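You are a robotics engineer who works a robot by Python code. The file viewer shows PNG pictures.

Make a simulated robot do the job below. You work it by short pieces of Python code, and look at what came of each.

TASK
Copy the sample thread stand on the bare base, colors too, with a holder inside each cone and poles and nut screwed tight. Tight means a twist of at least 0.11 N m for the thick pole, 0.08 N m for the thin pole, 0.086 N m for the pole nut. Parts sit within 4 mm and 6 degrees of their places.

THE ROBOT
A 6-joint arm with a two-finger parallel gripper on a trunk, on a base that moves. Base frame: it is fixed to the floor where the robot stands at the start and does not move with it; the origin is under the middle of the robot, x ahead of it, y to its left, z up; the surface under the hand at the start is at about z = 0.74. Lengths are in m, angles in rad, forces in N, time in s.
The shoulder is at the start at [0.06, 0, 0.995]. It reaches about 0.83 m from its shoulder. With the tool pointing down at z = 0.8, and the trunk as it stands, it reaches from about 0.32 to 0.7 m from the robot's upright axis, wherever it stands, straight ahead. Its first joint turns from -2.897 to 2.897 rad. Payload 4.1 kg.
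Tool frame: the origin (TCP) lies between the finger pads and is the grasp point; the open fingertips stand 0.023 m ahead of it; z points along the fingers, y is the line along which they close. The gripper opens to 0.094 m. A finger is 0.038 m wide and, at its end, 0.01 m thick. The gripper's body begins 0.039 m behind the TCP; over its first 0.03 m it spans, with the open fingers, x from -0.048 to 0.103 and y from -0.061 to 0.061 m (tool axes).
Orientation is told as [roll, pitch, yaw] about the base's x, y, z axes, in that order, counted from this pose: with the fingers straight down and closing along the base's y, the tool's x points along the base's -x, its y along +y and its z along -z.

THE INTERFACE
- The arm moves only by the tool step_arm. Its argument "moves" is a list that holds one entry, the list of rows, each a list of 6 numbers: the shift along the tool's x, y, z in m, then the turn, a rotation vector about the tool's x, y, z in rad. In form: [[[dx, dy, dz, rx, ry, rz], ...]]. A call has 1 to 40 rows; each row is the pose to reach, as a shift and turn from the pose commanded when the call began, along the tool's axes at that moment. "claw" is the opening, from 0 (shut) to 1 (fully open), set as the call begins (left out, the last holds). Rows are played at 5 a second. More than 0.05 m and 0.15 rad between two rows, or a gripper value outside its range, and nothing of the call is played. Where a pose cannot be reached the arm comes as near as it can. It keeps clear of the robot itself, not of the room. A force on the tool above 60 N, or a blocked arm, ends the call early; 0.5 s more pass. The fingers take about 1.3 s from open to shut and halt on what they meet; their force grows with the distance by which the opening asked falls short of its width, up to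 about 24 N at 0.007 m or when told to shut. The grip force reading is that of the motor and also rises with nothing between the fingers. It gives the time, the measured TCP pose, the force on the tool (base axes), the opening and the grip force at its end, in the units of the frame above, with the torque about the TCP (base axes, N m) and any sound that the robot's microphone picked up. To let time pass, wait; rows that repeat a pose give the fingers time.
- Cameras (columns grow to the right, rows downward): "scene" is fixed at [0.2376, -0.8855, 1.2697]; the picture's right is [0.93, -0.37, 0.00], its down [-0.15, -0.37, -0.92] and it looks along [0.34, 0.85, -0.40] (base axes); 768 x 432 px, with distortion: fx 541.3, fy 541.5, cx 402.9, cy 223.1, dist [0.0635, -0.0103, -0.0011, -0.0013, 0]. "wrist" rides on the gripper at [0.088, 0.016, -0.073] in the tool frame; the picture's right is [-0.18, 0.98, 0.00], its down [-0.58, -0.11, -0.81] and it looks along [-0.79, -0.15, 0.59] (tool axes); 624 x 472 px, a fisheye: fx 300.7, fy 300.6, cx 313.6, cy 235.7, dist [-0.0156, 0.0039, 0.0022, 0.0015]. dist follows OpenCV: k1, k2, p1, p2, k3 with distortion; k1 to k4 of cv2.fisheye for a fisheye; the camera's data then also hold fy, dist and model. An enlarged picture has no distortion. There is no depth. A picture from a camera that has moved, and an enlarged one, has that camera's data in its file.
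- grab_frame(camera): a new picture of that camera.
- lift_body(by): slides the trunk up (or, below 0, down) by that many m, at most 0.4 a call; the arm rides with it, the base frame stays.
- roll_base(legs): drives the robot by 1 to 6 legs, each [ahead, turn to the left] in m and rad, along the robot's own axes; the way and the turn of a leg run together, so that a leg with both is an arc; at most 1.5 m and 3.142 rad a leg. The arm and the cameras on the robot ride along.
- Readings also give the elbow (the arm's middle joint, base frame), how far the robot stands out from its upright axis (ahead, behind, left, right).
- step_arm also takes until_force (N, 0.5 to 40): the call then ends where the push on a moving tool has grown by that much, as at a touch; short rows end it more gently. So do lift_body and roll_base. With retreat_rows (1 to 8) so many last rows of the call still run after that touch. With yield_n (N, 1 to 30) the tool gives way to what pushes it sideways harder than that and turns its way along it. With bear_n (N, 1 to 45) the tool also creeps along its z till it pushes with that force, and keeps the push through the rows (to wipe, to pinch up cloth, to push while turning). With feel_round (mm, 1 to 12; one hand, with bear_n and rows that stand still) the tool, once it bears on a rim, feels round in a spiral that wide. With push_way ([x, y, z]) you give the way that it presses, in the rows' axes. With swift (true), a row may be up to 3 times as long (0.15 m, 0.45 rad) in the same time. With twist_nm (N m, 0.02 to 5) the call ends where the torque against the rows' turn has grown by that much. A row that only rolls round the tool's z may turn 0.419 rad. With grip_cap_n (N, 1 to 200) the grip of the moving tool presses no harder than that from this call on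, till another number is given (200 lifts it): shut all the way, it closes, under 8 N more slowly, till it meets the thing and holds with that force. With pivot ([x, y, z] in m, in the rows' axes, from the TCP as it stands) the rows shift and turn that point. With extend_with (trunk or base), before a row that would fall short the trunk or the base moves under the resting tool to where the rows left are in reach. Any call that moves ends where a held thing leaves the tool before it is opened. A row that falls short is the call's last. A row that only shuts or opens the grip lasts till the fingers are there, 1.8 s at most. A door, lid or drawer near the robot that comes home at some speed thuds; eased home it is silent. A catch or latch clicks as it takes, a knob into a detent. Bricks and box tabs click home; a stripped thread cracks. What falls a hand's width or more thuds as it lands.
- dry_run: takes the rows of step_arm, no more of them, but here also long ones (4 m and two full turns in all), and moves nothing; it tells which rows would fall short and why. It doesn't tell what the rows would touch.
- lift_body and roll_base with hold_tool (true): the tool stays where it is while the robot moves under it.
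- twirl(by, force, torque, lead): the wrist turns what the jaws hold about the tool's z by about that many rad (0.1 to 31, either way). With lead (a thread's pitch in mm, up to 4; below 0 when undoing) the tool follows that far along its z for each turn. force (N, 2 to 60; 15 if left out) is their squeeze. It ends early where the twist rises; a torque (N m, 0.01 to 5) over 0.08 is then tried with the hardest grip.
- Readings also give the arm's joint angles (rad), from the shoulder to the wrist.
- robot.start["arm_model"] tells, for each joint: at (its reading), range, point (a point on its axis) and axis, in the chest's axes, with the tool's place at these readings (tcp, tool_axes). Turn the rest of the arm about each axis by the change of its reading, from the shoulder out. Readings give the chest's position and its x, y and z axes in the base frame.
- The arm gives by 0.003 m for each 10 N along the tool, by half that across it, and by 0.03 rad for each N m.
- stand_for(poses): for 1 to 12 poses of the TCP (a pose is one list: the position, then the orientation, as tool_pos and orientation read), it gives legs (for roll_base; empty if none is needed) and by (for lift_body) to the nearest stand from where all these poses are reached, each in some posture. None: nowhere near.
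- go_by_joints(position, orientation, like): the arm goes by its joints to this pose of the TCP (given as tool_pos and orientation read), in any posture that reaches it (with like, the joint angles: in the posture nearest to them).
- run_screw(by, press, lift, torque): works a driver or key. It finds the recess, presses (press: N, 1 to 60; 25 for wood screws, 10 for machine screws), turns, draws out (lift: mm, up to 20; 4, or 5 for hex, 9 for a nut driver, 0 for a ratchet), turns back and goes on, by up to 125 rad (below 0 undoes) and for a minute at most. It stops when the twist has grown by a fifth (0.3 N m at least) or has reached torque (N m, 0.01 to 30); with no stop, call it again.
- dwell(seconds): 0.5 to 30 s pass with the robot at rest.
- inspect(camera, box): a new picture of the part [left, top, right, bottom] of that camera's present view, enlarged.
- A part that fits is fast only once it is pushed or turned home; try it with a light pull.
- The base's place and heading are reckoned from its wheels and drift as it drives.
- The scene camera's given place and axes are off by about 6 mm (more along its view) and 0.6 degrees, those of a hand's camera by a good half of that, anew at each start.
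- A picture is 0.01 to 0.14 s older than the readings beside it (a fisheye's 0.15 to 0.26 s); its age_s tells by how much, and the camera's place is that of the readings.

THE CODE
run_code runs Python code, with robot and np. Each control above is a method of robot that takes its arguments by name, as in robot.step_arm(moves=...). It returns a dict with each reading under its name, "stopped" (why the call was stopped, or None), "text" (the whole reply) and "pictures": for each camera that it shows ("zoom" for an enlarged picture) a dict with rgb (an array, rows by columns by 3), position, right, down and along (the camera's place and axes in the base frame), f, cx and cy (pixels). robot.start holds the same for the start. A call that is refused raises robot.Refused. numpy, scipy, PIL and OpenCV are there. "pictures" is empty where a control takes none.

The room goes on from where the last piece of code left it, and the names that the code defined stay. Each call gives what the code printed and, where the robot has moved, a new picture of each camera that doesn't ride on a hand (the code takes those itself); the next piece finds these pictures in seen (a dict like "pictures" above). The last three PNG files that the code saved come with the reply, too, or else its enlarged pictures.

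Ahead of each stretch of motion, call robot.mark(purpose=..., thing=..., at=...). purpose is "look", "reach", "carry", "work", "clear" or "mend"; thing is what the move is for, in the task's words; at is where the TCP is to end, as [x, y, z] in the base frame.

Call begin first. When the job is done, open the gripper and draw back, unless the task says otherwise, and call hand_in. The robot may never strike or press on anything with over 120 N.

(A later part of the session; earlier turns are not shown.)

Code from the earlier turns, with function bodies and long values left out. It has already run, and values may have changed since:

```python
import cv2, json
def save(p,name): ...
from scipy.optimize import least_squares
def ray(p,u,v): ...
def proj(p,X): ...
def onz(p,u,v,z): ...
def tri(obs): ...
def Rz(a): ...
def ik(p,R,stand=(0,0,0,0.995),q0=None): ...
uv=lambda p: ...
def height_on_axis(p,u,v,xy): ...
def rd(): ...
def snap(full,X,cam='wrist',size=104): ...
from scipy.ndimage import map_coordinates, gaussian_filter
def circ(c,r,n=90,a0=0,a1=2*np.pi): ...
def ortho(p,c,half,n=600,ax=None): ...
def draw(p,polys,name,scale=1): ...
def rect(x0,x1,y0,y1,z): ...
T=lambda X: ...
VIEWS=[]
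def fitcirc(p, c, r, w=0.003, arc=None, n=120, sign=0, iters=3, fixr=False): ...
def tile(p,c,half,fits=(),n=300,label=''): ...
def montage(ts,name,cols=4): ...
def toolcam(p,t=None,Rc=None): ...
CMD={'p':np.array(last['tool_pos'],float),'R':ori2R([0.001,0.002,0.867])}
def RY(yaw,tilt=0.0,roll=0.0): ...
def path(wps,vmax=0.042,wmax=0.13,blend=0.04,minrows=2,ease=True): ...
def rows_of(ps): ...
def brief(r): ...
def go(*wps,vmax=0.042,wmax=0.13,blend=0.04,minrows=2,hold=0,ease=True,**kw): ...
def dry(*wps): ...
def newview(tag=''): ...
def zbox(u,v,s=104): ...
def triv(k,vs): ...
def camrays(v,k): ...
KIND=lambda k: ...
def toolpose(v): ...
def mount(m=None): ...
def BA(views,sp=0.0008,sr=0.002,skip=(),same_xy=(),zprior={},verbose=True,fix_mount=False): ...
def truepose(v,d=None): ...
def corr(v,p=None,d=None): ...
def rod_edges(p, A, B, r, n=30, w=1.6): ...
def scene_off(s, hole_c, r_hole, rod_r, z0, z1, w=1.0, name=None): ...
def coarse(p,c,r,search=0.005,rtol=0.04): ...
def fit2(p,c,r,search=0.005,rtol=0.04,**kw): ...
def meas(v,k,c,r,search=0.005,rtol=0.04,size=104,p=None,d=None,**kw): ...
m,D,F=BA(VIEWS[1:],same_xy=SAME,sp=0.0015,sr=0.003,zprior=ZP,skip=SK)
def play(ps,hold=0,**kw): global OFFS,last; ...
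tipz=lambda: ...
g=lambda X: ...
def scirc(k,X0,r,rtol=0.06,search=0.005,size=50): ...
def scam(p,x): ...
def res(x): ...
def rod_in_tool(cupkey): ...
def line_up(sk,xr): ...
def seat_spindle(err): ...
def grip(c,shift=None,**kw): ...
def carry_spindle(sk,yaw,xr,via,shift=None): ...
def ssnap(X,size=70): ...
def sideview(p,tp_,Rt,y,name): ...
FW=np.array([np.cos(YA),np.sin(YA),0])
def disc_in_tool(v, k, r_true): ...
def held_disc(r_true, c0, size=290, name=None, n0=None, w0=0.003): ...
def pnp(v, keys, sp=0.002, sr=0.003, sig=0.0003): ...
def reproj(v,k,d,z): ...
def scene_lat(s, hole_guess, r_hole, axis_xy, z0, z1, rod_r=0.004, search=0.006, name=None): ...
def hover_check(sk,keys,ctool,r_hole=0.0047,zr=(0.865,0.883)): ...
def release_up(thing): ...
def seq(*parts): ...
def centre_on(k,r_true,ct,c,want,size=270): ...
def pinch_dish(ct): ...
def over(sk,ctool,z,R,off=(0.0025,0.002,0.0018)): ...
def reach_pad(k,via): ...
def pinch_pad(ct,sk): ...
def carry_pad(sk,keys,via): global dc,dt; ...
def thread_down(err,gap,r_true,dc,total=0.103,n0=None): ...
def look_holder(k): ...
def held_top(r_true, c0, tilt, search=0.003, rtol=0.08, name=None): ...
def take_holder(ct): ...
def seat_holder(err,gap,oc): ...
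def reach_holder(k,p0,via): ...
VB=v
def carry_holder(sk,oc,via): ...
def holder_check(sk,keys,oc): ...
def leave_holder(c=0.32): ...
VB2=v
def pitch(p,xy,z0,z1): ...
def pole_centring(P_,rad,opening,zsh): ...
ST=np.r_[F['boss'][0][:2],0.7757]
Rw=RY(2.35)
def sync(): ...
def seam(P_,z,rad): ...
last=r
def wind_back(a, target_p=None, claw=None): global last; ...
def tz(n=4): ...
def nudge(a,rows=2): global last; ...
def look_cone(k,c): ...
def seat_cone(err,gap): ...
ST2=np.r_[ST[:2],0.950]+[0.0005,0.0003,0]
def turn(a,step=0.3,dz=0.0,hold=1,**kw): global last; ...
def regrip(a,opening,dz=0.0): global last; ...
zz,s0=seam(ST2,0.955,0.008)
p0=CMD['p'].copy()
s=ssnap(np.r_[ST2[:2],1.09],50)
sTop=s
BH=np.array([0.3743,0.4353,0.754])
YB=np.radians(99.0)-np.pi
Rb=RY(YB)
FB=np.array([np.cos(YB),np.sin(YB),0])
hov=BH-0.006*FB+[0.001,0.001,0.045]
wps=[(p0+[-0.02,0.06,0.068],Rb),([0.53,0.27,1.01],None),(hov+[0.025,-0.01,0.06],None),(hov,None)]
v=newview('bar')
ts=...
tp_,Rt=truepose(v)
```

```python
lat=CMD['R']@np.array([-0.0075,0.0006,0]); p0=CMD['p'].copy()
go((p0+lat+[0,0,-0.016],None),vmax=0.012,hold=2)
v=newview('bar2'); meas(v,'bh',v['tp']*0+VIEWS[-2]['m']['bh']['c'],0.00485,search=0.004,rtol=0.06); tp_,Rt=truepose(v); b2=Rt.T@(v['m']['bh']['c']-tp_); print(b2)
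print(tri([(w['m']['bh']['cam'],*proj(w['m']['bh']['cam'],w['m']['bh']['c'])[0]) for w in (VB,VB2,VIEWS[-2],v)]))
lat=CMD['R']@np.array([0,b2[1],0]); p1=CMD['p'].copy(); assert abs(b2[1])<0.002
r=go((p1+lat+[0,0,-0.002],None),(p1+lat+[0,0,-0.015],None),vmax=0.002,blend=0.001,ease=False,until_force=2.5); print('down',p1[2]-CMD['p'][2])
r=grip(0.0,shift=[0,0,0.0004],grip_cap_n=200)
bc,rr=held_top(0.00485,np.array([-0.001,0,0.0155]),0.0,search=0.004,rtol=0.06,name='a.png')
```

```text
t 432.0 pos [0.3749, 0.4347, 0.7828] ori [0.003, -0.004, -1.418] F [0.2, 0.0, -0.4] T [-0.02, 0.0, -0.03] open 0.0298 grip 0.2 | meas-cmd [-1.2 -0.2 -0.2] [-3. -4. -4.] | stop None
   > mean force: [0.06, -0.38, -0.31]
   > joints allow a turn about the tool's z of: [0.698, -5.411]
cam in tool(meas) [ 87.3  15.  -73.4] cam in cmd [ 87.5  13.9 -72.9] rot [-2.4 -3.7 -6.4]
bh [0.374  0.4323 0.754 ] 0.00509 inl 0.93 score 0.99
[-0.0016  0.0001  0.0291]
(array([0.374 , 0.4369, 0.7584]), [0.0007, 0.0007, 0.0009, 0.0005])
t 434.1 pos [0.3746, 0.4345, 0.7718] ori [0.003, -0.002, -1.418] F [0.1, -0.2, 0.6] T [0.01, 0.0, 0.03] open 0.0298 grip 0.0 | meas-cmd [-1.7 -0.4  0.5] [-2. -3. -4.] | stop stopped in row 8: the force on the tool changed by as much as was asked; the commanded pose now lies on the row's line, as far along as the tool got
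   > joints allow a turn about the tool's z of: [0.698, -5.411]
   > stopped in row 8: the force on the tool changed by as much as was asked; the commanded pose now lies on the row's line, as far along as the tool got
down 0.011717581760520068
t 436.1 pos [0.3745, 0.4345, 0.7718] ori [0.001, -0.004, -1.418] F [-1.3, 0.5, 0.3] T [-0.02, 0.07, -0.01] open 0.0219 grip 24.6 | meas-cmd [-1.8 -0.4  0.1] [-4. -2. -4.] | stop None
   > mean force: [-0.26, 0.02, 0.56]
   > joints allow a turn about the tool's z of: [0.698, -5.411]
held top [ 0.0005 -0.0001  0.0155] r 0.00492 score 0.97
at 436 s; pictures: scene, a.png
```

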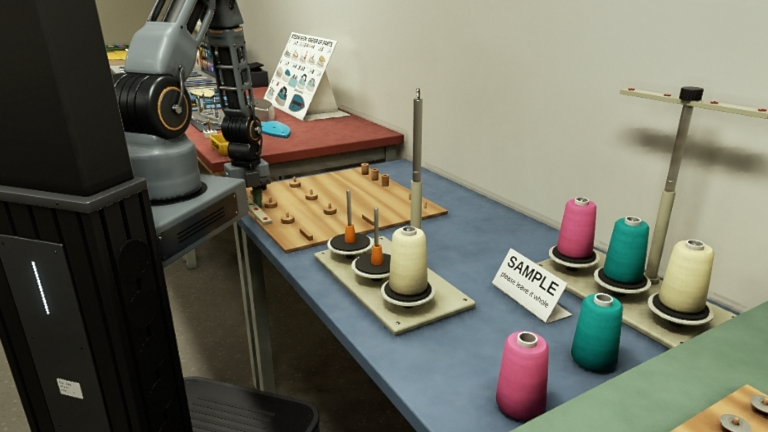

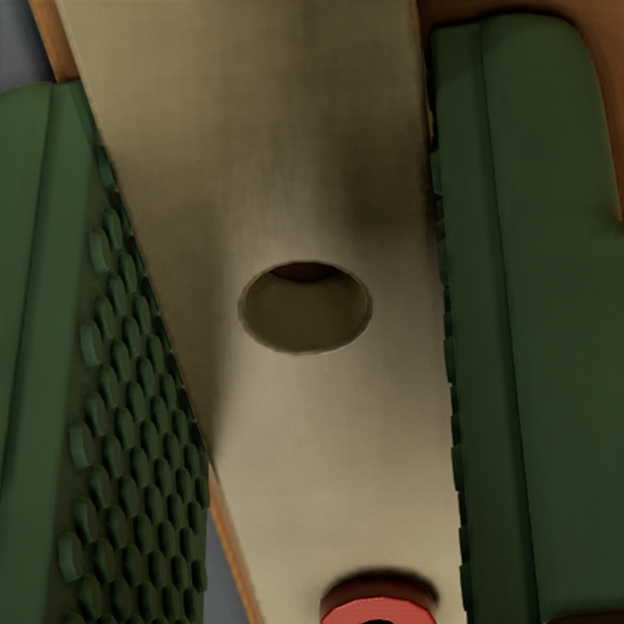

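```python
ST3=np.r_[ST[:2],1.1005]; p0=CMD['p'].copy()
h=ST3+[0.002,0.0015,0.0235+0.008]; pre=h-0.036*FW+[0,0,0.003]
robot.mark(purpose='carry',thing='guide bar',at=(h-[0,0,0.026]).tolist())
ps=seq(([(p0+[0,0,0.03],None)],dict(vmax=0.015,ease=False)),([(p0+[0.02,0,0.08],None),([0.49,0.37,0.99],None),([0.555,0.17,1.135],None),(pre,None)],dict(blend=0.06)))
print(len(ps),robot.dry_run(moves=[rows_of(ps)])['text'])
play(ps,hold=2)
v=newview('bar_h'); save(v['full'],'b.png')
bc,rr=held_top(0.00485,bc,0.0,search=0.003,rtol=0.06)
ts=[meas(v,'nt',ST3,0.003,search=0.007,rtol=0.1),meas(v,'ns',ST3-[0,0,0.018],0.008,search=0.007,rtol=0.05)]; montage(ts,'a.png',cols=2)
tp_,Rt=truepose(v); print([Rt.T@(v['m'][k]['c']-tp_) for k in('nt','ns')])
s=ssnap(ST3+[0,0,0.01],200); save(s,'c.png')
print('stud tip z',height_on_axis(sTop,387,134,ST3),'shoulder',height_on_axis(sTop,384,297,ST3))
```

```text
22 every row is in reach
t 440.9 pos [0.5874, -0.0258, 1.1379] ori [0.001, -0.004, -1.418] F [-0.7, 0.5, -1.1] T [-0.03, -0.01, 0.01] open 0.0219 grip 23.7 | meas-cmd [-3.  -0.2  2.9] [-4. -2. -4.] | stop None
   > mean force: [0.13, -0.56, -1.6]
   > joints allow a turn about the tool's z of: [2.094, -3.84]
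cam in tool(meas) [ 89.6  15.5 -72.8] cam in cmd [ 90.1  12.8 -75.4] rot [-3.2 -1.7 -5.4]
held top [0.0006 0.     0.0155] r 0.00478 score 0.87
nt [ 0.6239 -0.021   1.1005] 0.00299 inl 0.91 score 0.66
ns [ 0.6239 -0.0207  1.0825] 0.00787 inl 0.72 score 0.52
[array([-0.0023,  0.0376,  0.0372]), array([-0.0019,  0.0377,  0.0552])]
stud tip z (np.float64(1.101081924425125), np.float64(1.2740353432689424e-05), np.float64(0.9698974708083188)) shoulder (np.float64(1.0828621687193825), np.float64(1.3075762498793287e-05), np.float64(0.9730770192162989))
at 441 s; pictures: scene, b.png, a.png, c.png
```

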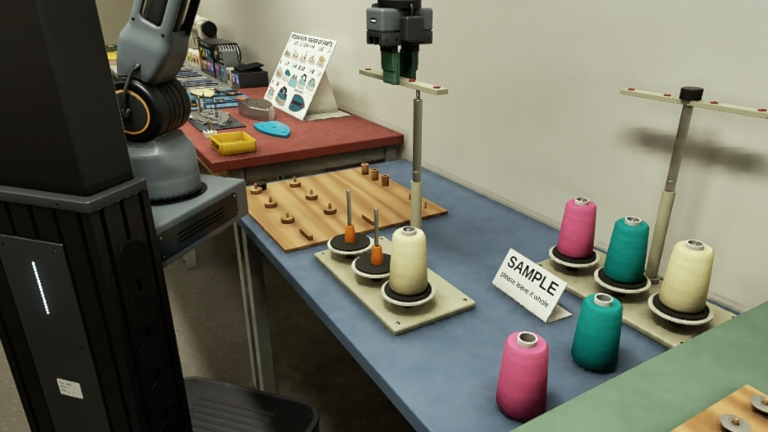

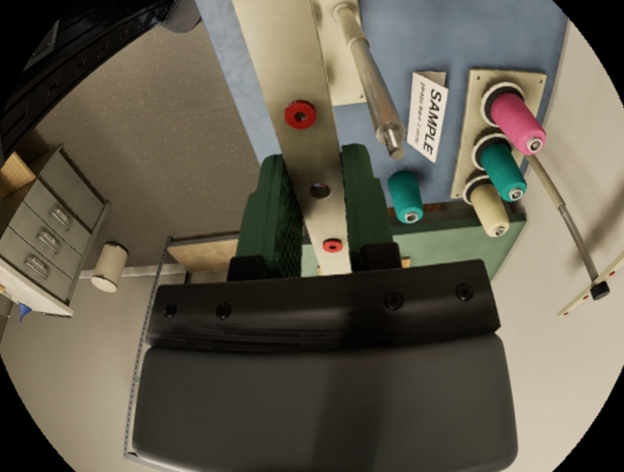

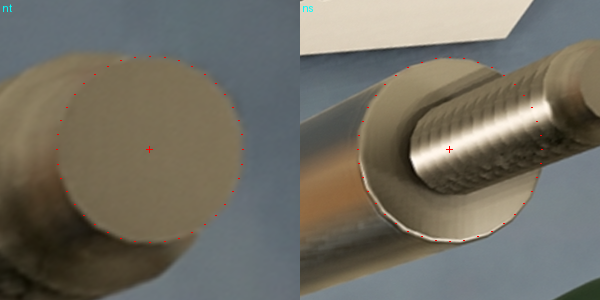

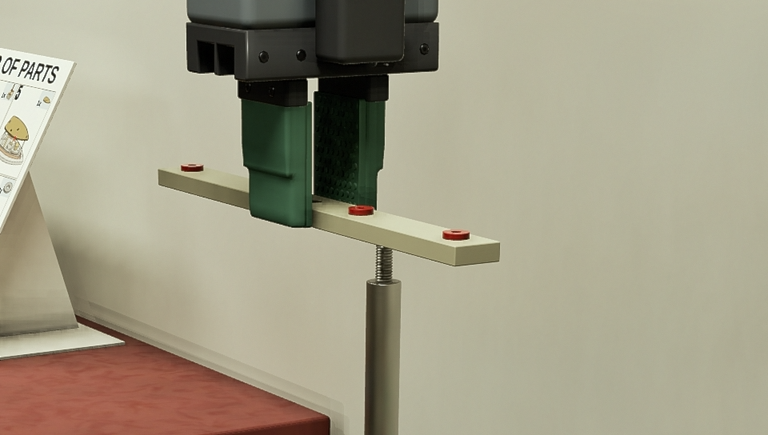

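```python
go((CMD['p']+CMD['R']@[-0.0025,0.030,0.003],None),(CMD['p']+CMD['R']@[-0.0025,0.0375,0.009],None),hold=2,vmax=0.02,blend=0.005)
v=newview('bar_h2'); save(v['full'],'b.png')
ts=[meas(v,'ks',np.r_[ST[:2],0.9325],0.0104,search=0.006,rtol=0.05),meas(v,'c3',F['c3'][0],0.0039),meas(v,'boss',F['boss'][0],0.0158)]; montage(ts,'a.png',cols=3)
s=ssnap(ST3+[0,0,0.005],150); sB=s; save(s,'c.png')
tp_,Rt=truepose(v); print(tp_+Rt@bc-ST3)
```

```text
t 442.2 pos [0.6231, -0.0228, 1.1304] ori [0.003, -0.004, -1.418] F [0.1, -0.3, -0.8] T [0.02, 0.0, -0.02] open 0.0219 grip 23.6 | meas-cmd [-4.8 -0.6  4.4] [-3. -4. -4.] | stop None
   > mean force: [0.19, 0.17, -0.64]
   > joints allow a turn about the tool's z of: [2.094, -3.84]
cam in tool(meas) [ 88.8  17.  -71.9] cam in cmd [ 89.2  12.3 -76. ] rot [-3.  -1.6 -4.6]
ks [ 0.6239 -0.0208  0.9325] 0.0099 inl 0.44 score 0.21
c3 [ 0.6548 -0.1672  0.7523] 0.004 inl 0.78 score 0.98
boss [ 0.6231 -0.019   0.7612] 0.0162 inl 0.68 score 0.33
[-0.0006  0.0001  0.0133]
at 442 s; pictures: scene, b.png, a.png, c.png
```

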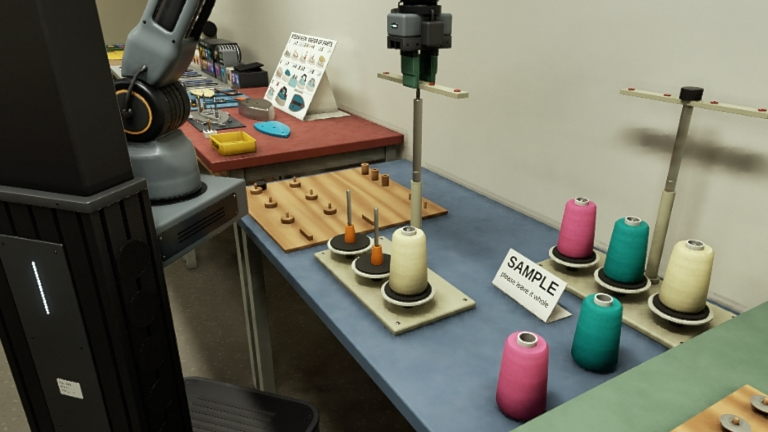

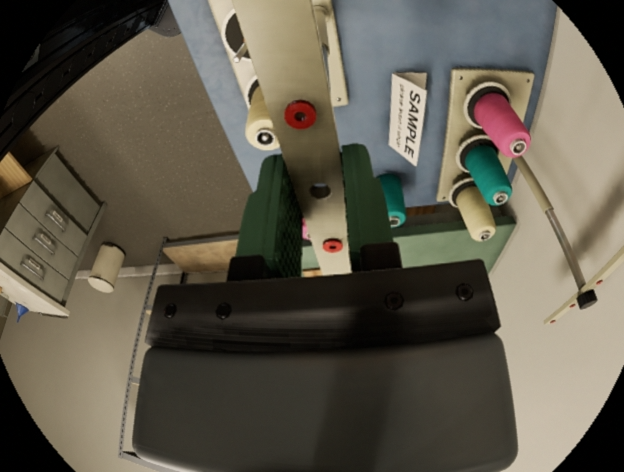

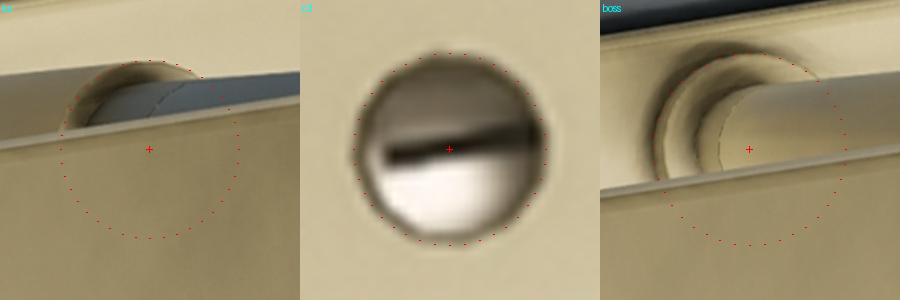

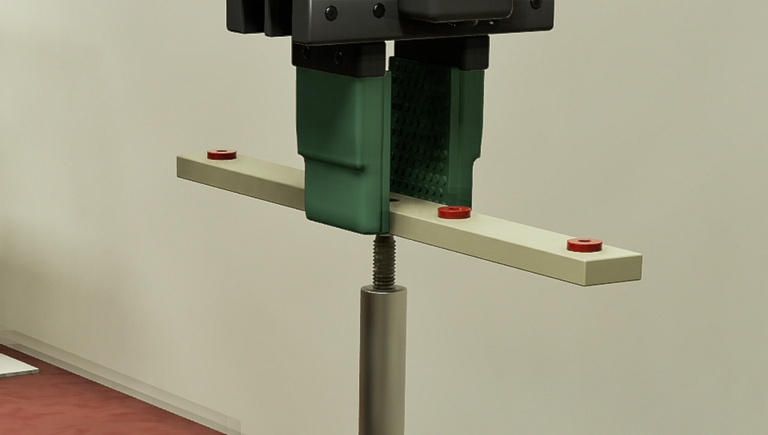

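```python
p0=CMD['p'].copy()
r=go((p0+[0,0,-0.026],None),vmax=0.002,ease=False,until_force=3); print('down',p0[2]-CMD['p'][2])
save(zbox(320,195),'a.png'); s=ssnap(ST3+[0,0,-0.005],150); save(s,'c.png')
```

```text
t 445.5 pos [0.6254, -0.0238, 1.1074] ori [0.003, -0.002, -1.418] F [-0.8, 0.4, 0.4] T [0.02, 0.0, 0.02] open 0.0219 grip 24.3 | meas-cmd [-2.5 -1.6  3. ] [-2. -3. -4.] | stop stopped in row 14: the force on the tool changed by as much as was asked; the commanded pose now lies on the row's line, as far along as the tool got
   > joints allow a turn about the tool's z of: [2.094, -3.84]
   > stopped in row 14: the force on the tool changed by as much as was asked; the commanded pose now lies on the row's line, as far along as the tool got
down 0.021635714285714203
at 445 s; pictures: scene, a.png, c.png
```

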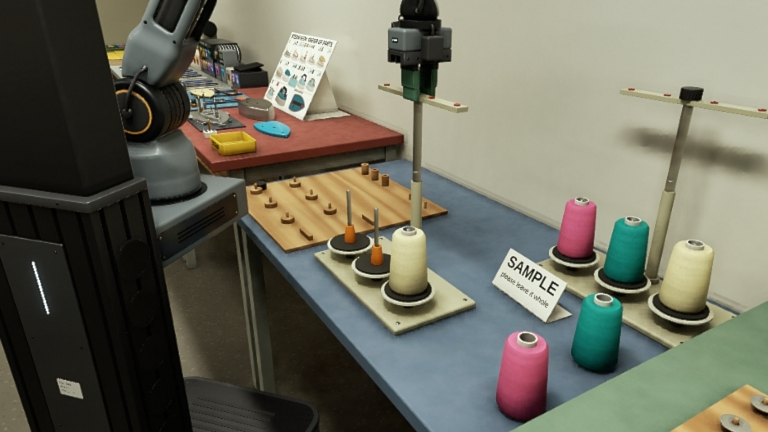

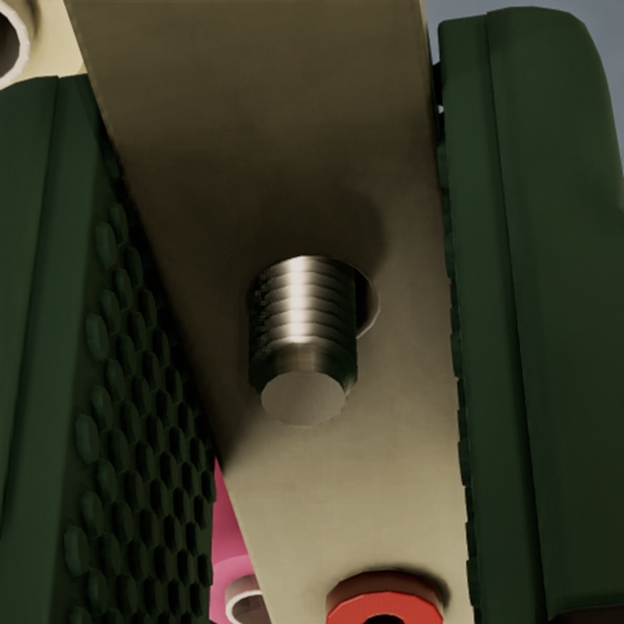

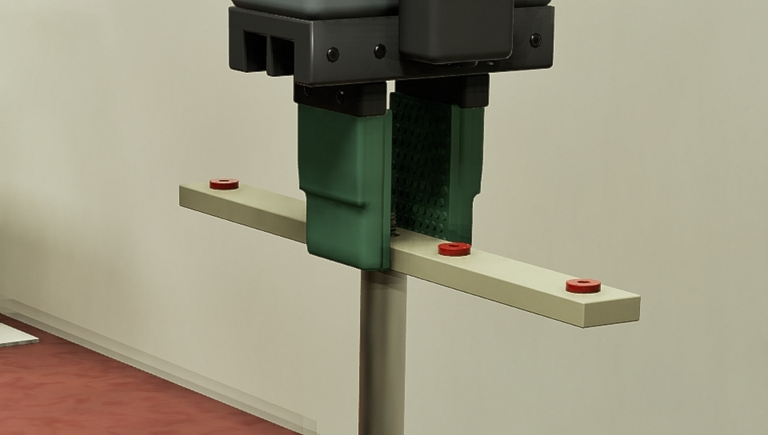

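```python
robot.mark(purpose='clear',thing='guide bar',at=(CMD['p']+[0,0,0.04]).tolist())
grip(0.46); p0=CMD['p'].copy()
go((p0+[0,0,0.04],None),hold=1)
EY=[0.1115,0.0408,-0.0408,-0.1115]
def bar_yaw(name='c.png',ztop=1.0935):
    s=ssnap(np.r_[ST[:2],1.093],130); im=s['rgb'].astype(int); m=((im[...,0]>110)&(im[...,0]>im[...,1]*1.9)&(im[...,0]>im[...,2]*1.9)).astype(np.uint8)
    m=cv2.morphologyEx(m,cv2.MORPH_CLOSE,np.ones((7,7),np.uint8)); n,lab,st,cen=cv2.connectedComponentsWithStats(m)
    pts=sorted([(st[i,0]+(st[i,2]-1)/2,st[i,1]+(st[i,3]-1)/2,st[i,2]) for i in range(1,n) if st[i,4]>80 and st[i,1]<380]); save(s,name)
    def model(x): return np.array([np.r_[ST[:2]+x[1:3],ztop-0.0012+x[3]]+t*np.array([np.cos(x[0]),np.sin(x[0]),x[4]]) for t in EY])
    a,b=pts[0],pts[-1]
    def res(x):
        q=proj(s,model(x)); return np.r_[q[0]-a[:2],q[3]-b[:2],x[1:3]/0.002,x[3]/0.002,x[4]/0.01]
    so=least_squares(res,[np.radians(99),0,0,0,0]); print('eyes',len(pts),'bar yaw',np.degrees(so.x[0]).round(2),so.x[1:]); return np.degrees(so.x[0])
bar_yaw(); print('row direction',np.degrees(np.arctan2(*(F['s1'][0]-F['s3'][0])[[1,0]])))
NT=np.array([0.4198,0.5654,0.766]); YN=1.03; Rn=RY(YN); hov=NT+[0.001,0.001,0.045]
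robot.mark(purpose='reach',thing='pole nut',at=(hov-[0,0,0.035]).tolist())
wps=[(p0+[-0.05,0.04,0.045],RY(-1.1)),([0.52,0.28,1.04],RY(-0.1)),(hov+[0.015,-0.03,0.06],Rn),(hov,None)]
dry(*wps); go(*wps,hold=2,blend=0.05,wmax=0.14)
v=newview('nut'); save(v['full'],'b.png')
ts=[meas(v,'nut',NT,0.0156,search=0.005,rtol=0.04,size=130),meas(v,'w1',np.array([0.4035,0.5384,0.759]),0.0155,search=0.005,rtol=0.04,size=130)]; montage(ts,'a.png',cols=2)
tp_,Rt=truepose(v); nc=Rt.T@(v['m']['nut']['c']-tp_); print(nc,Rt.T@(v['m']['w1']['c']-tp_))
```

```text
t 446.2 pos [0.6254, -0.0239, 1.1073] ori [0.001, -0.002, -1.418] F [-0.2, -0.4, 0.3] T [0.01, -0.01, 0.01] open 0.043 grip 0.1 | meas-cmd [-2.5 -1.7  2.9] [-2. -1. -4.] | stop None
   > mean force: [0.04, 0.13, -0.07]
   > joints allow a turn about the tool's z of: [2.094, -3.84]
t 447.2 pos [0.6245, -0.0233, 1.1478] ori [0.003, -0.002, -1.418] F [-0.4, 0.3, -1.3] T [-0.03, 0.02, 0.01] open 0.043 grip 0.0 | meas-cmd [-3.4 -1.1  3.4] [-2. -3. -4.] | stop None
   > joints allow a turn about the tool's z of: [2.094, -3.84]
eyes 2 bar yaw 74.2 [ 0.0368 -0.0208 -0.0104 -0.1297]
row direction 98.931162062148
every row is in reach
t 452.1 pos [0.4185, 0.5654, 0.8133] ori [-0.008, 0.003, 1.029] F [0.0, -0.1, -1.0] T [0.0, -0.01, 0.0] open 0.043 grip 0.1 | meas-cmd [-2.3 -1.   2.3] [-7. -5. -1.] | stop None
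   > mean force: [-0.38, 0.56, -0.76]
   > joints allow a turn about the tool's z of: [2.967, -2.967]
cam in tool(meas) [ 85.9  17.8 -71.9] cam in cmd [ 87.7  19.9 -74.3] rot [-7.3 -5.  -0.2]
nut [0.4195 0.5662 0.766 ] 0.0157 inl 0.85 score 0.96
w1 [0.4038 0.5398 0.759 ] 0.01566 inl 0.88 score 0.94
[ 0.0007 -0.0016  0.0461] [ 0.0314 -0.0017  0.0532]
at 452 s; pictures: scene, c.png, b.png, a.png
```

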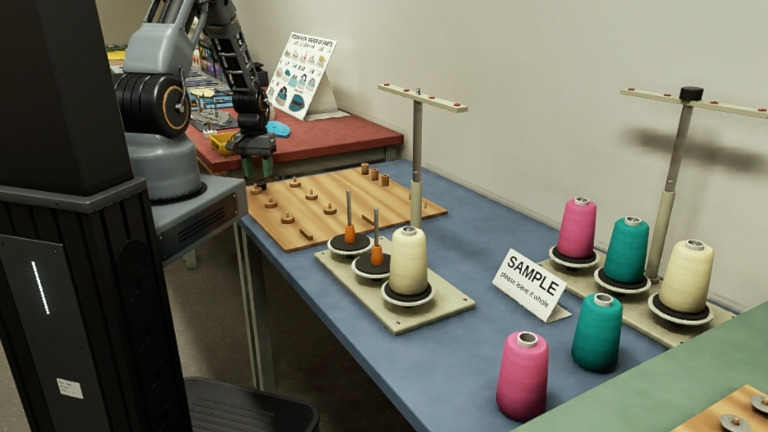

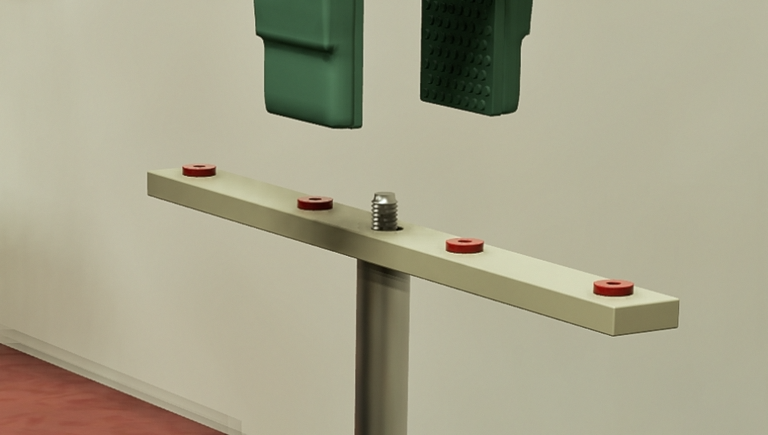

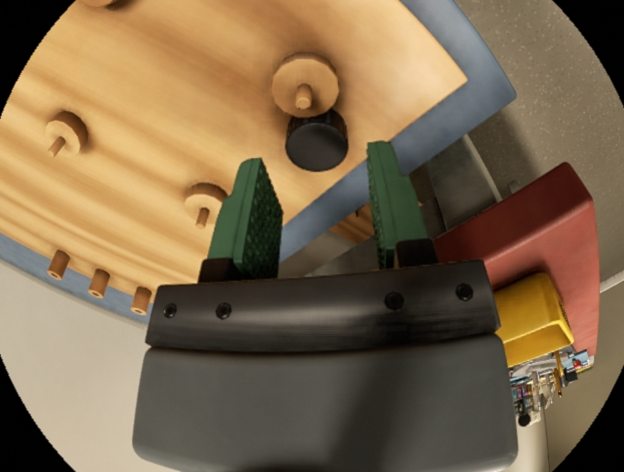

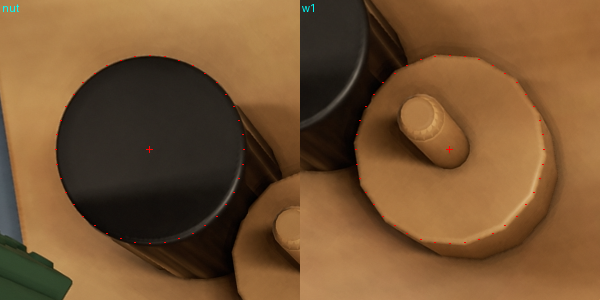

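```python
def bar_yaw(name='c.png',ztop=1.0935):
    s=ssnap(np.r_[ST[:2],1.093],130); im=s['rgb'].astype(int); m=((im[...,0]>55)&(im[...,0]>im[...,1]*1.5)&(im[...,0]>im[...,2]*1.5)).astype(np.uint8)
    m=cv2.morphologyEx(m,cv2.MORPH_CLOSE,np.ones((5,5),np.uint8)); n,lab,st,cen=cv2.connectedComponentsWithStats(m)
    pts=sorted([(st[i,0]+(st[i,2]-1)/2,st[i,1]+(st[i,3]-1)/2,st[i,2]) for i in range(1,n) if 100<st[i,4]<1500 and st[i,1]<340]); save(s,name)
    def model(x): return np.array([np.r_[ST[:2]+x[1:3],ztop-0.0012+x[3]]+t*np.array([np.cos(x[0]),np.sin(x[0]),x[4]]) for t in EY])
    a,b=pts[0],pts[-1]
    def res(x):
        q=proj(s,model(x)); return np.r_[q[0]-a[:2],q[3]-b[:2],x[1:3]/0.002,x[3]/0.002,x[4]/0.01]
    so=least_squares(res,[np.radians(99),0,0,0,0]); print('eyes',[(float(p[0]),float(p[1])) for p in pts],'bar yaw',np.degrees(so.x[0]).round(2),so.x[1:]); return np.degrees(so.x[0])
bar_yaw()
go((CMD['p']+CMD['R']@[0.0012,-0.0013,0.012],None),(CMD['p']+CMD['R']@[0.0012,-0.0013,0.0358],None),vmax=0.015,blend=0.005,hold=2)
v=newview('nut2'); save(v['full'],'b.png')
ts=[meas(v,'nut',VIEWS[-2]['m']['nut']['c'],0.0157,search=0.004,rtol=0.04,size=130)]; montage(ts,'a.png',cols=1)
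tp_,Rt=truepose(v); nc=Rt.T@(v['m']['nut']['c']-tp_); print(nc,disc_in_tool(v,'nut',0.0157)[0],disc_in_tool(VIEWS[-2],'nut',0.0157)[0])
```

```text
eyes [(198.5, 170.5), (314.5, 203.5), (464.0, 246.0), (613.0, 288.0)] bar yaw 98.37 [ 0.0005 -0.0002 -0.0001 -0.0025]
t 453.6 pos [0.4194, 0.5636, 0.7758] ori [-0.008, 0.003, 1.029] F [-0.8, 1.0, 0.9] T [-0.03, 0.0, 0.02] open 0.043 grip 0.1 | meas-cmd [-1.9 -1.1  0.6] [-7. -5. -1.] | stop None
   > mean force: [-0.07, -0.1, -0.17]
   > joints allow a turn about the tool's z of: [2.967, -2.967]
cam in tool(meas) [ 86.3  18.8 -73.8] cam in cmd [ 88.   20.5 -74.5] rot [-5.2 -5.5 -1. ]
nut [0.4187 0.5672 0.766 ] 0.01593 inl 0.89 score 0.89
[-0.001  -0.      0.0107] [0.0003 0.0002 0.0095] [ 0.0008 -0.0016  0.0461]
at 454 s; pictures: scene, c.png, b.png, a.png
```

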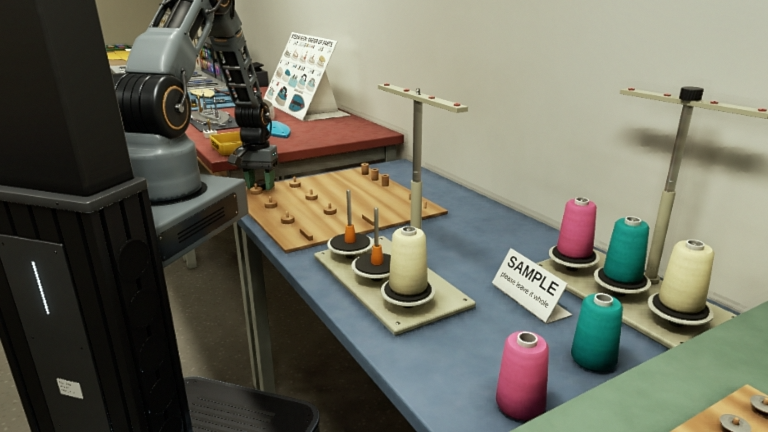

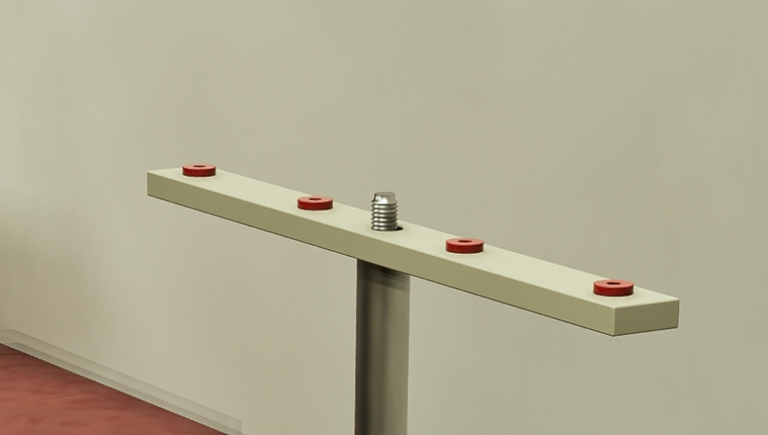

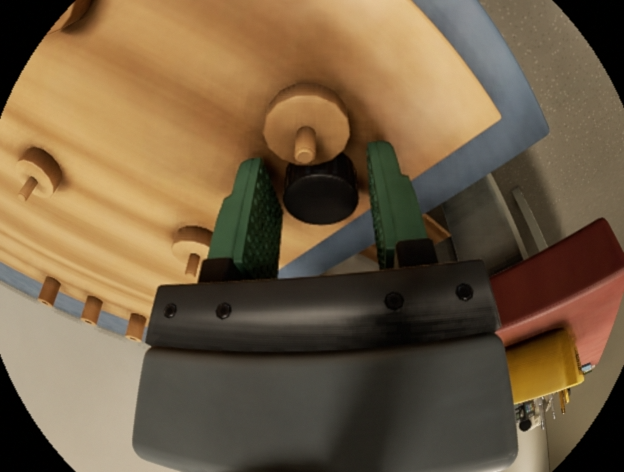

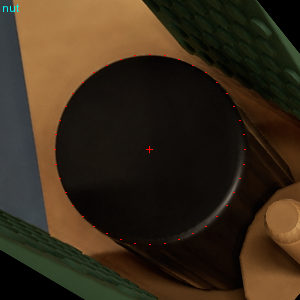

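```python
r=grip(0.0,grip_cap_n=200); assert 0.028<r['opening']<0.035
ST3=np.r_[ST[:2],1.101]; p0=CMD['p'].copy()
h=ST3+[0.0015,0.001,0.028+0.004]
robot.mark(purpose='carry',thing='pole nut',at=(h-[0,0,0.012]).tolist())
ps=seq(([(p0+[0.001,0.0017,0.03],None)],dict(vmax=0.015,ease=False)),([(p0+[0.015,-0.01,0.09],RY(1.15)),([0.53,0.33,1.06],RY(1.7)),([0.59,0.15,1.16],RY(2.1)),(h+[-0.003,0.02,0.02],Rw),(h,None)],dict(blend=0.05)))
print(len(ps),robot.dry_run(moves=[rows_of(ps)])['text'])
play(ps,hold=2)
v=newview('nut_h'); save(v['full'],'b.png'); v['z']['e']=zbox(318,140,150); save(v['z']['e'],'a.png')
s=ssnap(ST3+[0,0,0.003],60); save(s,'c.png')
```

```text
t 454.8 pos [0.4192, 0.5639, 0.7756] ori [-0.008, 0.003, 1.029] F [0.1, 0.2, 0.2] T [-0.04, 0.04, 0.02] open 0.0306 grip 24.1 | meas-cmd [-2.1 -0.8  0.4] [-7. -5. -1.] | stop None
   > mean force: [0.08, -0.18, 0.11]
   > joints allow a turn about the tool's z of: [2.967, -2.967]
24 every row is in reach
t 460.2 pos [0.6207, -0.0227, 1.1365] ori [-0.002, 0.004, 2.345] F [-0.1, 0.2, 0.2] T [-0.01, -0.03, 0.0] open 0.0306 grip 24.1 | meas-cmd [-4.8 -2.2  3.5] [-1. -4. -5.] | stop None
   > mean force: [0.16, -0.27, -0.2]
   > joints allow a turn about the tool's z of: [5.76, 0.0]
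cam in tool(meas) [ 86.   14.9 -72.3] cam in cmd [ 83.8  20.5 -76.1] rot [-1.2 -4.6 -5. ]
at 460 s; pictures: scene, b.png, a.png, c.png
```

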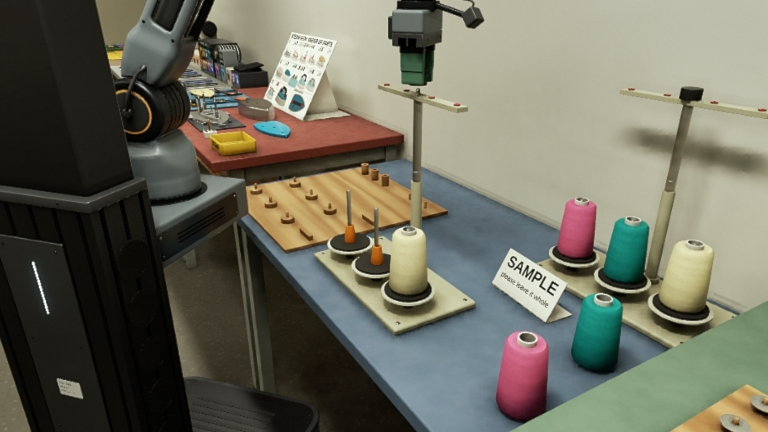

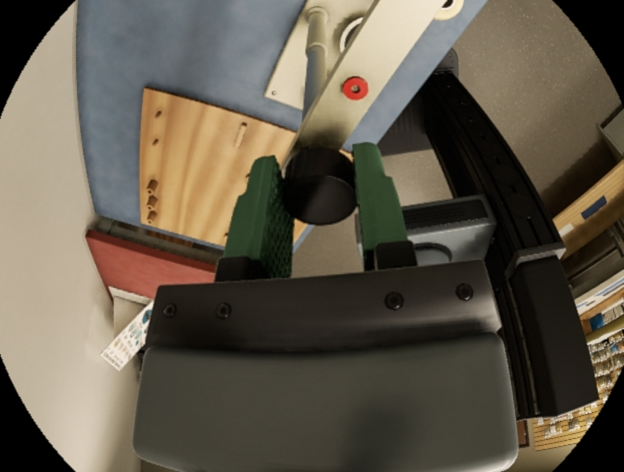

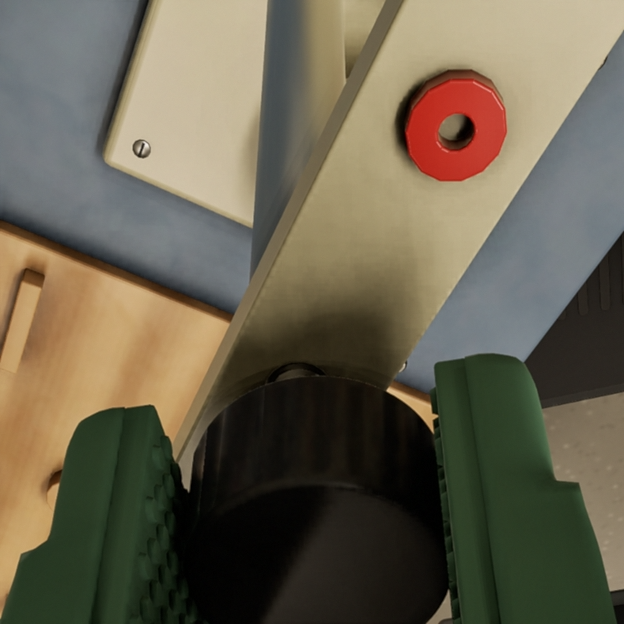

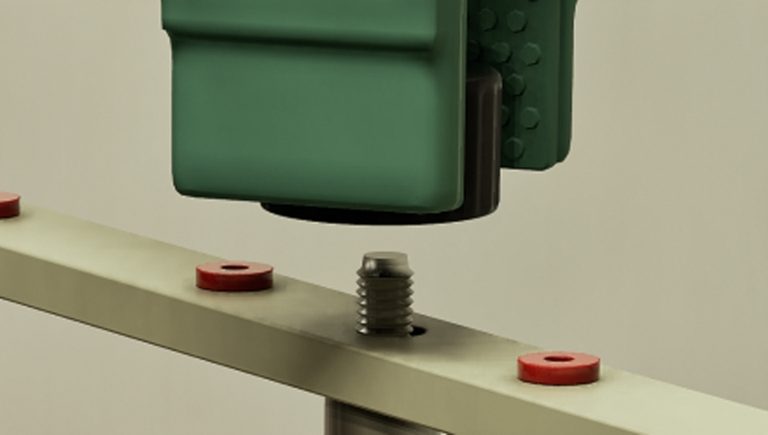

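```python
tp_,Rt=truepose(v)
pz=toolcam(zbox(316,70),*mount()); down=Rt.T@np.array([0,0,-1.]); a0=np.array([0,0,0.035])
e=rod_edges(pz,a0+0.085*down,a0+0.14*down,0.008,w=1.0); print('pole',e['off'],e['rad'],e['n']); draw(pz,e['pts'],'b.png')
o2=-e['off'][0]; n2=Rt@e['n']
pn=toolcam(v['z']['e'],*mount()); L=onz(pn,191,520,0.012); Rr=onz(pn,449,560,0.012); print('nut mid lateral',((L+Rr)/2)@e['n'])
def lat(s,u,v_,P_):
    o,d=ray(s,u,v_); n=np.cross([0,0,1],P_-o); n/=np.linalg.norm(n); t=((P_-o)[:2]@d[:2])/(d[:2]@d[:2]); return (o+t*d-P_)@n,n
l1,n1=lat(s,260,205,ST3); l2,_=lat(s,499,205,ST3); l3,_=lat(s,362,258,ST3); l4,_=lat(s,408,258,ST3); print(l1,l2,l3,l4)
o1=(l1+l2)/2-(l3+l4)/2
err=np.linalg.solve(np.array([n1[:2],n2[:2]]),[o1,o2]); print(o1,o2,'err',err)
```

```text
pole [0.0022 0.0028] [0.0083 0.0077] [ 0.1641 -0.9864  0.0031]
nut mid lateral -0.0004849749825587327
0.01715685757630874 -0.015058816467903066 0.0032900457390027693 -0.0029303447219870024
0.0008691700456949542 -0.00215 err [-0.0016 -0.0014]
at 460 s; pictures: b.png
```

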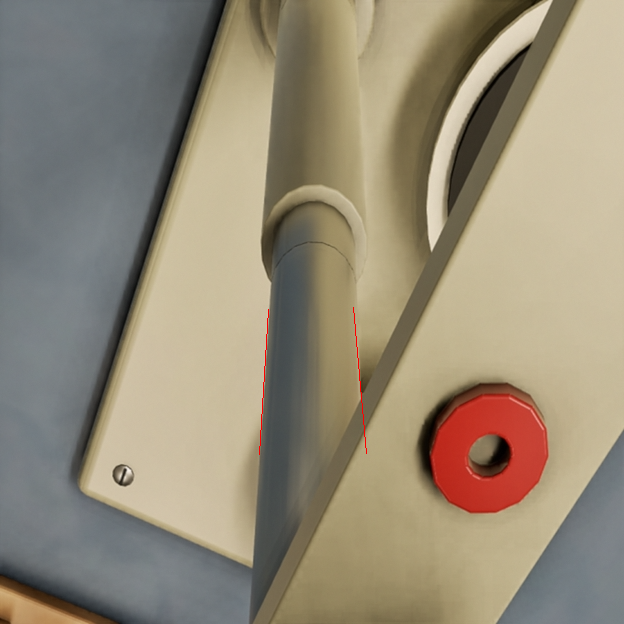

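```python
err=np.linalg.solve(np.array([n1[:2],n2[:2]]),[o1,-0.0026]); print(err)
robot.mark(purpose='work',thing='pole nut',at=(CMD['p']+[0,0,-0.016]).tolist())
go((CMD['p']-np.r_[err,0.004],None),hold=2)
pz=toolcam(zbox(316,70),*mount()); e=rod_edges(pz,a0+0.11*down,a0+0.135*down,0.008,w=0.8); print('pole',e['off'],e['rad'])
save(zbox(318,150,104),'a.png'); s=ssnap(ST3+[0,0,0.003],60); save(s,'c.png')
```

```text
[-0.0018 -0.0019]
t 461.1 pos [0.624, -0.0202, 1.1322] ori [-0.002, 0.004, 2.345] F [-0.8, 0.0, 0.7] T [0.0, 0.01, 0.02] open 0.0306 grip 24.0 | meas-cmd [-3.3 -1.7  3.2] [-1. -4. -5.] | stop None
   > mean force: [0.19, -0.03, -0.34]
   > joints allow a turn about the tool's z of: [5.76, 0.0]
pole [-0.0011 -0.0011] [0.0081 0.0081]
at 461 s; pictures: scene, a.png, c.png
```

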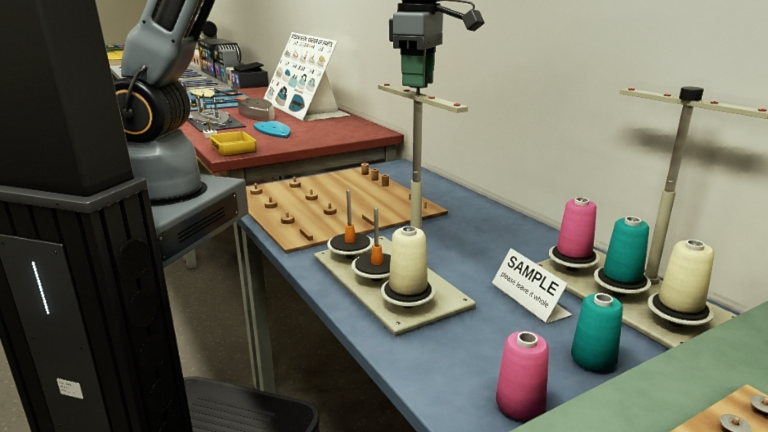

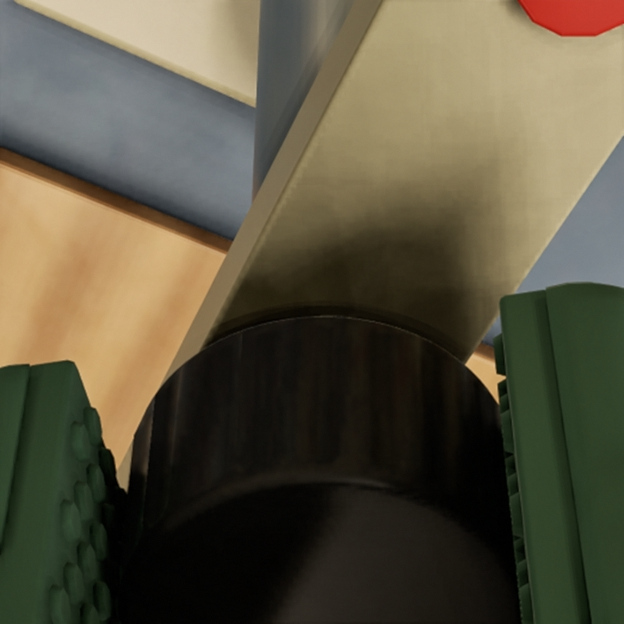

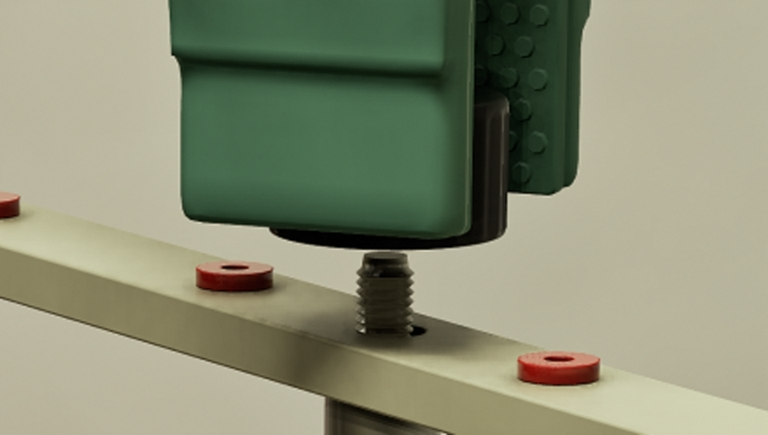

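```python
err=np.linalg.solve(np.array([n1[:2],n2[:2]]),[-0.0003,0.0006]); print(err)
p0=CMD['p']-np.r_[err,0]
r=go((p0+[0,0,-0.001],None),(p0+[0,0,-0.013],None),vmax=0.0015,blend=0.0005,ease=False,until_force=4); print('down',p0[2]-CMD['p'][2])
s=ssnap(ST3+[0,0,-0.002],60); save(s,'a.png'); bar_yaw()
```

```text
[0.0005 0.0003]
t 463.4 pos [0.6239, -0.0208, 1.1236] ori [-0.004, 0.004, 2.345] F [0.2, -0.6, 0.5] T [0.03, -0.01, -0.01] open 0.0306 grip 23.4 | meas-cmd [-2.9 -1.9  2.9] [-0. -6. -5.] | stop stopped in row 9: the force on the tool changed by as much as was asked; the commanded pose now lies on the row's line, as far along as the tool got
   > joints allow a turn about the tool's z of: [5.76, 0.0]
   > stopped in row 9: the force on the tool changed by as much as was asked; the commanded pose now lies on the row's line, as far along as the tool got
down 0.008282111327912345
eyes [(198.5, 171.0), (463.0, 244.5), (612.0, 287.0)] bar yaw 98.28 [ 0.0004 -0.0002 -0.     -0.0045]
at 463 s; pictures: scene, a.png, c.png
```

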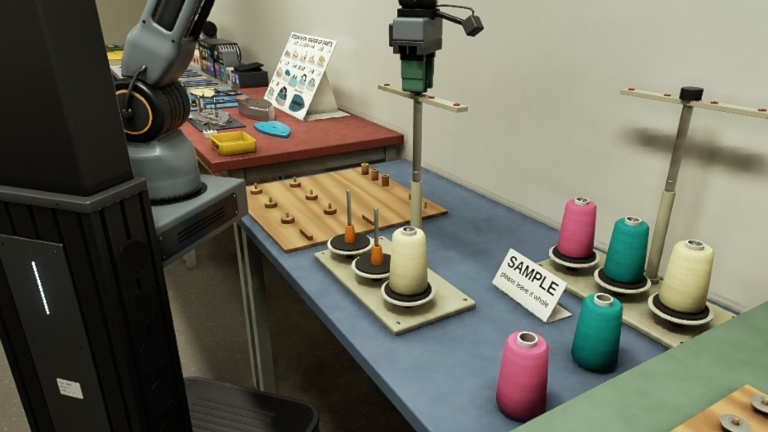

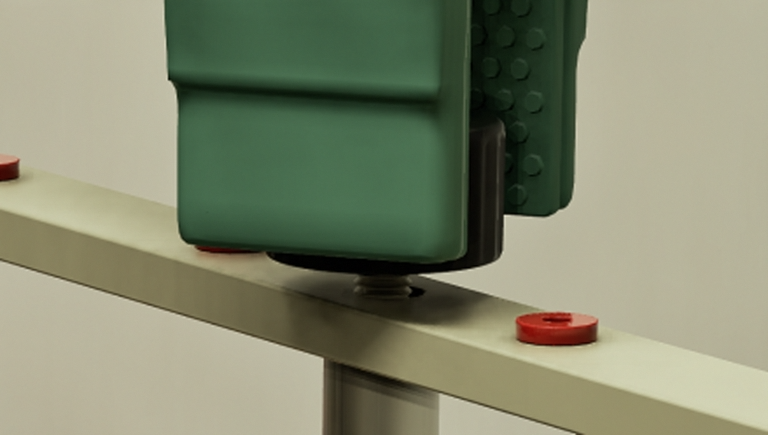

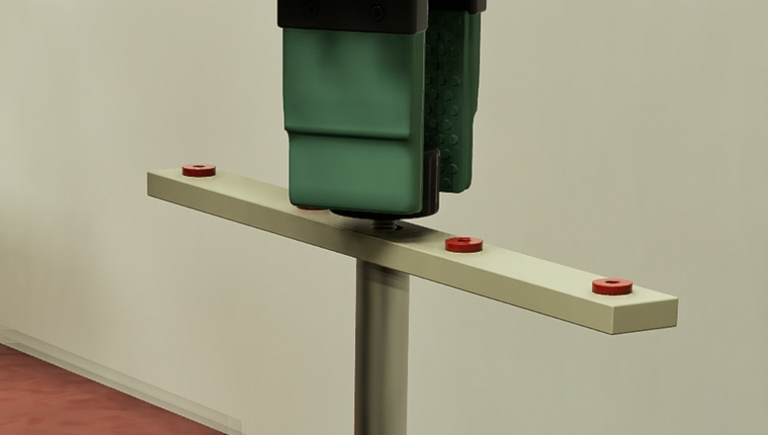

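```python
def nut_gap(name=None):
    s=ssnap(ST3+[0,0,-0.002],60); d=s['position']-ST3; az=np.arctan2(d[1],d[0]); zs=np.linspace(1.088,1.099,221); img=s['rgb'].astype(float).mean(2); acc=np.zeros(len(zs))
    for a in az+np.r_[np.linspace(-0.7,-0.35,6),np.linspace(0.35,0.7,6)]:
        q=proj(s,np.r_[ST3[:2],0]+0.016*np.array([np.cos(a),np.sin(a),0])+zs[:,None]*[0,0,1]); I=np.log(5+map_coordinates(img,[q[:,1],q[:,0]],order=1)); acc-=np.gradient(gaussian_filter(I,3))
    if name: save(s,name)
    return zs[acc.argmax()]
print('nut bottom',nut_gap())
r=turn(5.6,bear_n=3,twist_nm=0.1); print('nut bottom',nut_gap()); assert r['stopped'] is None
regrip(5.6,0.43,dz=-0.002)
r=turn(5.6,step=0.35,dz=0.0011,twist_nm=0.07); print('nut bottom',nut_gap('a.png')); bar_yaw()
```

```text
nut bottom 1.09645
t 467.6 pos [0.6234, -0.0214, 1.1219] ori [0.002, 0.002, 3.031] F [-0.1, -2.4, 3.4] T [0.06, 0.02, -0.01] open 0.0306 grip 23.7 | meas-cmd [-3.4 -2.5  2.7] [-2. -2. -2.] | stop None
   > joints allow a turn about the tool's z of: [0.175, -5.76]
turned 5.601
nut bottom 1.09535
t 468.4 pos [0.624, -0.0207, 1.1209] ori [0.002, 0.002, 3.029] F [-0.6, -0.8, 0.2] T [-0.01, 0.02, -0.01] open 0.0406 grip 0.1 | meas-cmd [-2.8 -1.8  1.7] [-2. -2. -4.] | stop None
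   > mean force: [-0.17, -1.25, 1.35]
   > joints allow a turn about the tool's z of: [0.175, -5.76]
t 472.6 pos [0.6225, -0.021, 1.1244] ori [-0.002, -0.001, 2.35] F [0.0, 0.2, -0.3] T [0.04, 0.01, -0.02] open 0.0306 grip 24.6 | meas-cmd [-4.3 -2.1  3.2] [ 2. -1. -0.] | stop None
   > mean force: [-0.31, -0.38, 0.07]
   > joints allow a turn about the tool's z of: [5.76, 0.0]
t 476.2 pos [0.6225, -0.0209, 1.1236] ori [0.003, 0.0, 3.03] F [-1.9, -2.9, -0.4] T [0.03, 0.02, -0.01] open 0.0306 grip 23.6 | meas-cmd [-4.3 -2.   3.5] [-3.  0. -3.] | stop None
   > joints allow a turn about the tool's z of: [0.175, -5.76]
turned 5.602
nut bottom 1.0942
eyes [(198.5, 171.0), (463.0, 245.0), (612.0, 286.5)] bar yaw 98.28 [ 0.0004 -0.0001  0.0001 -0.005 ]
at 476 s; pictures: scene, a.png, c.png
```

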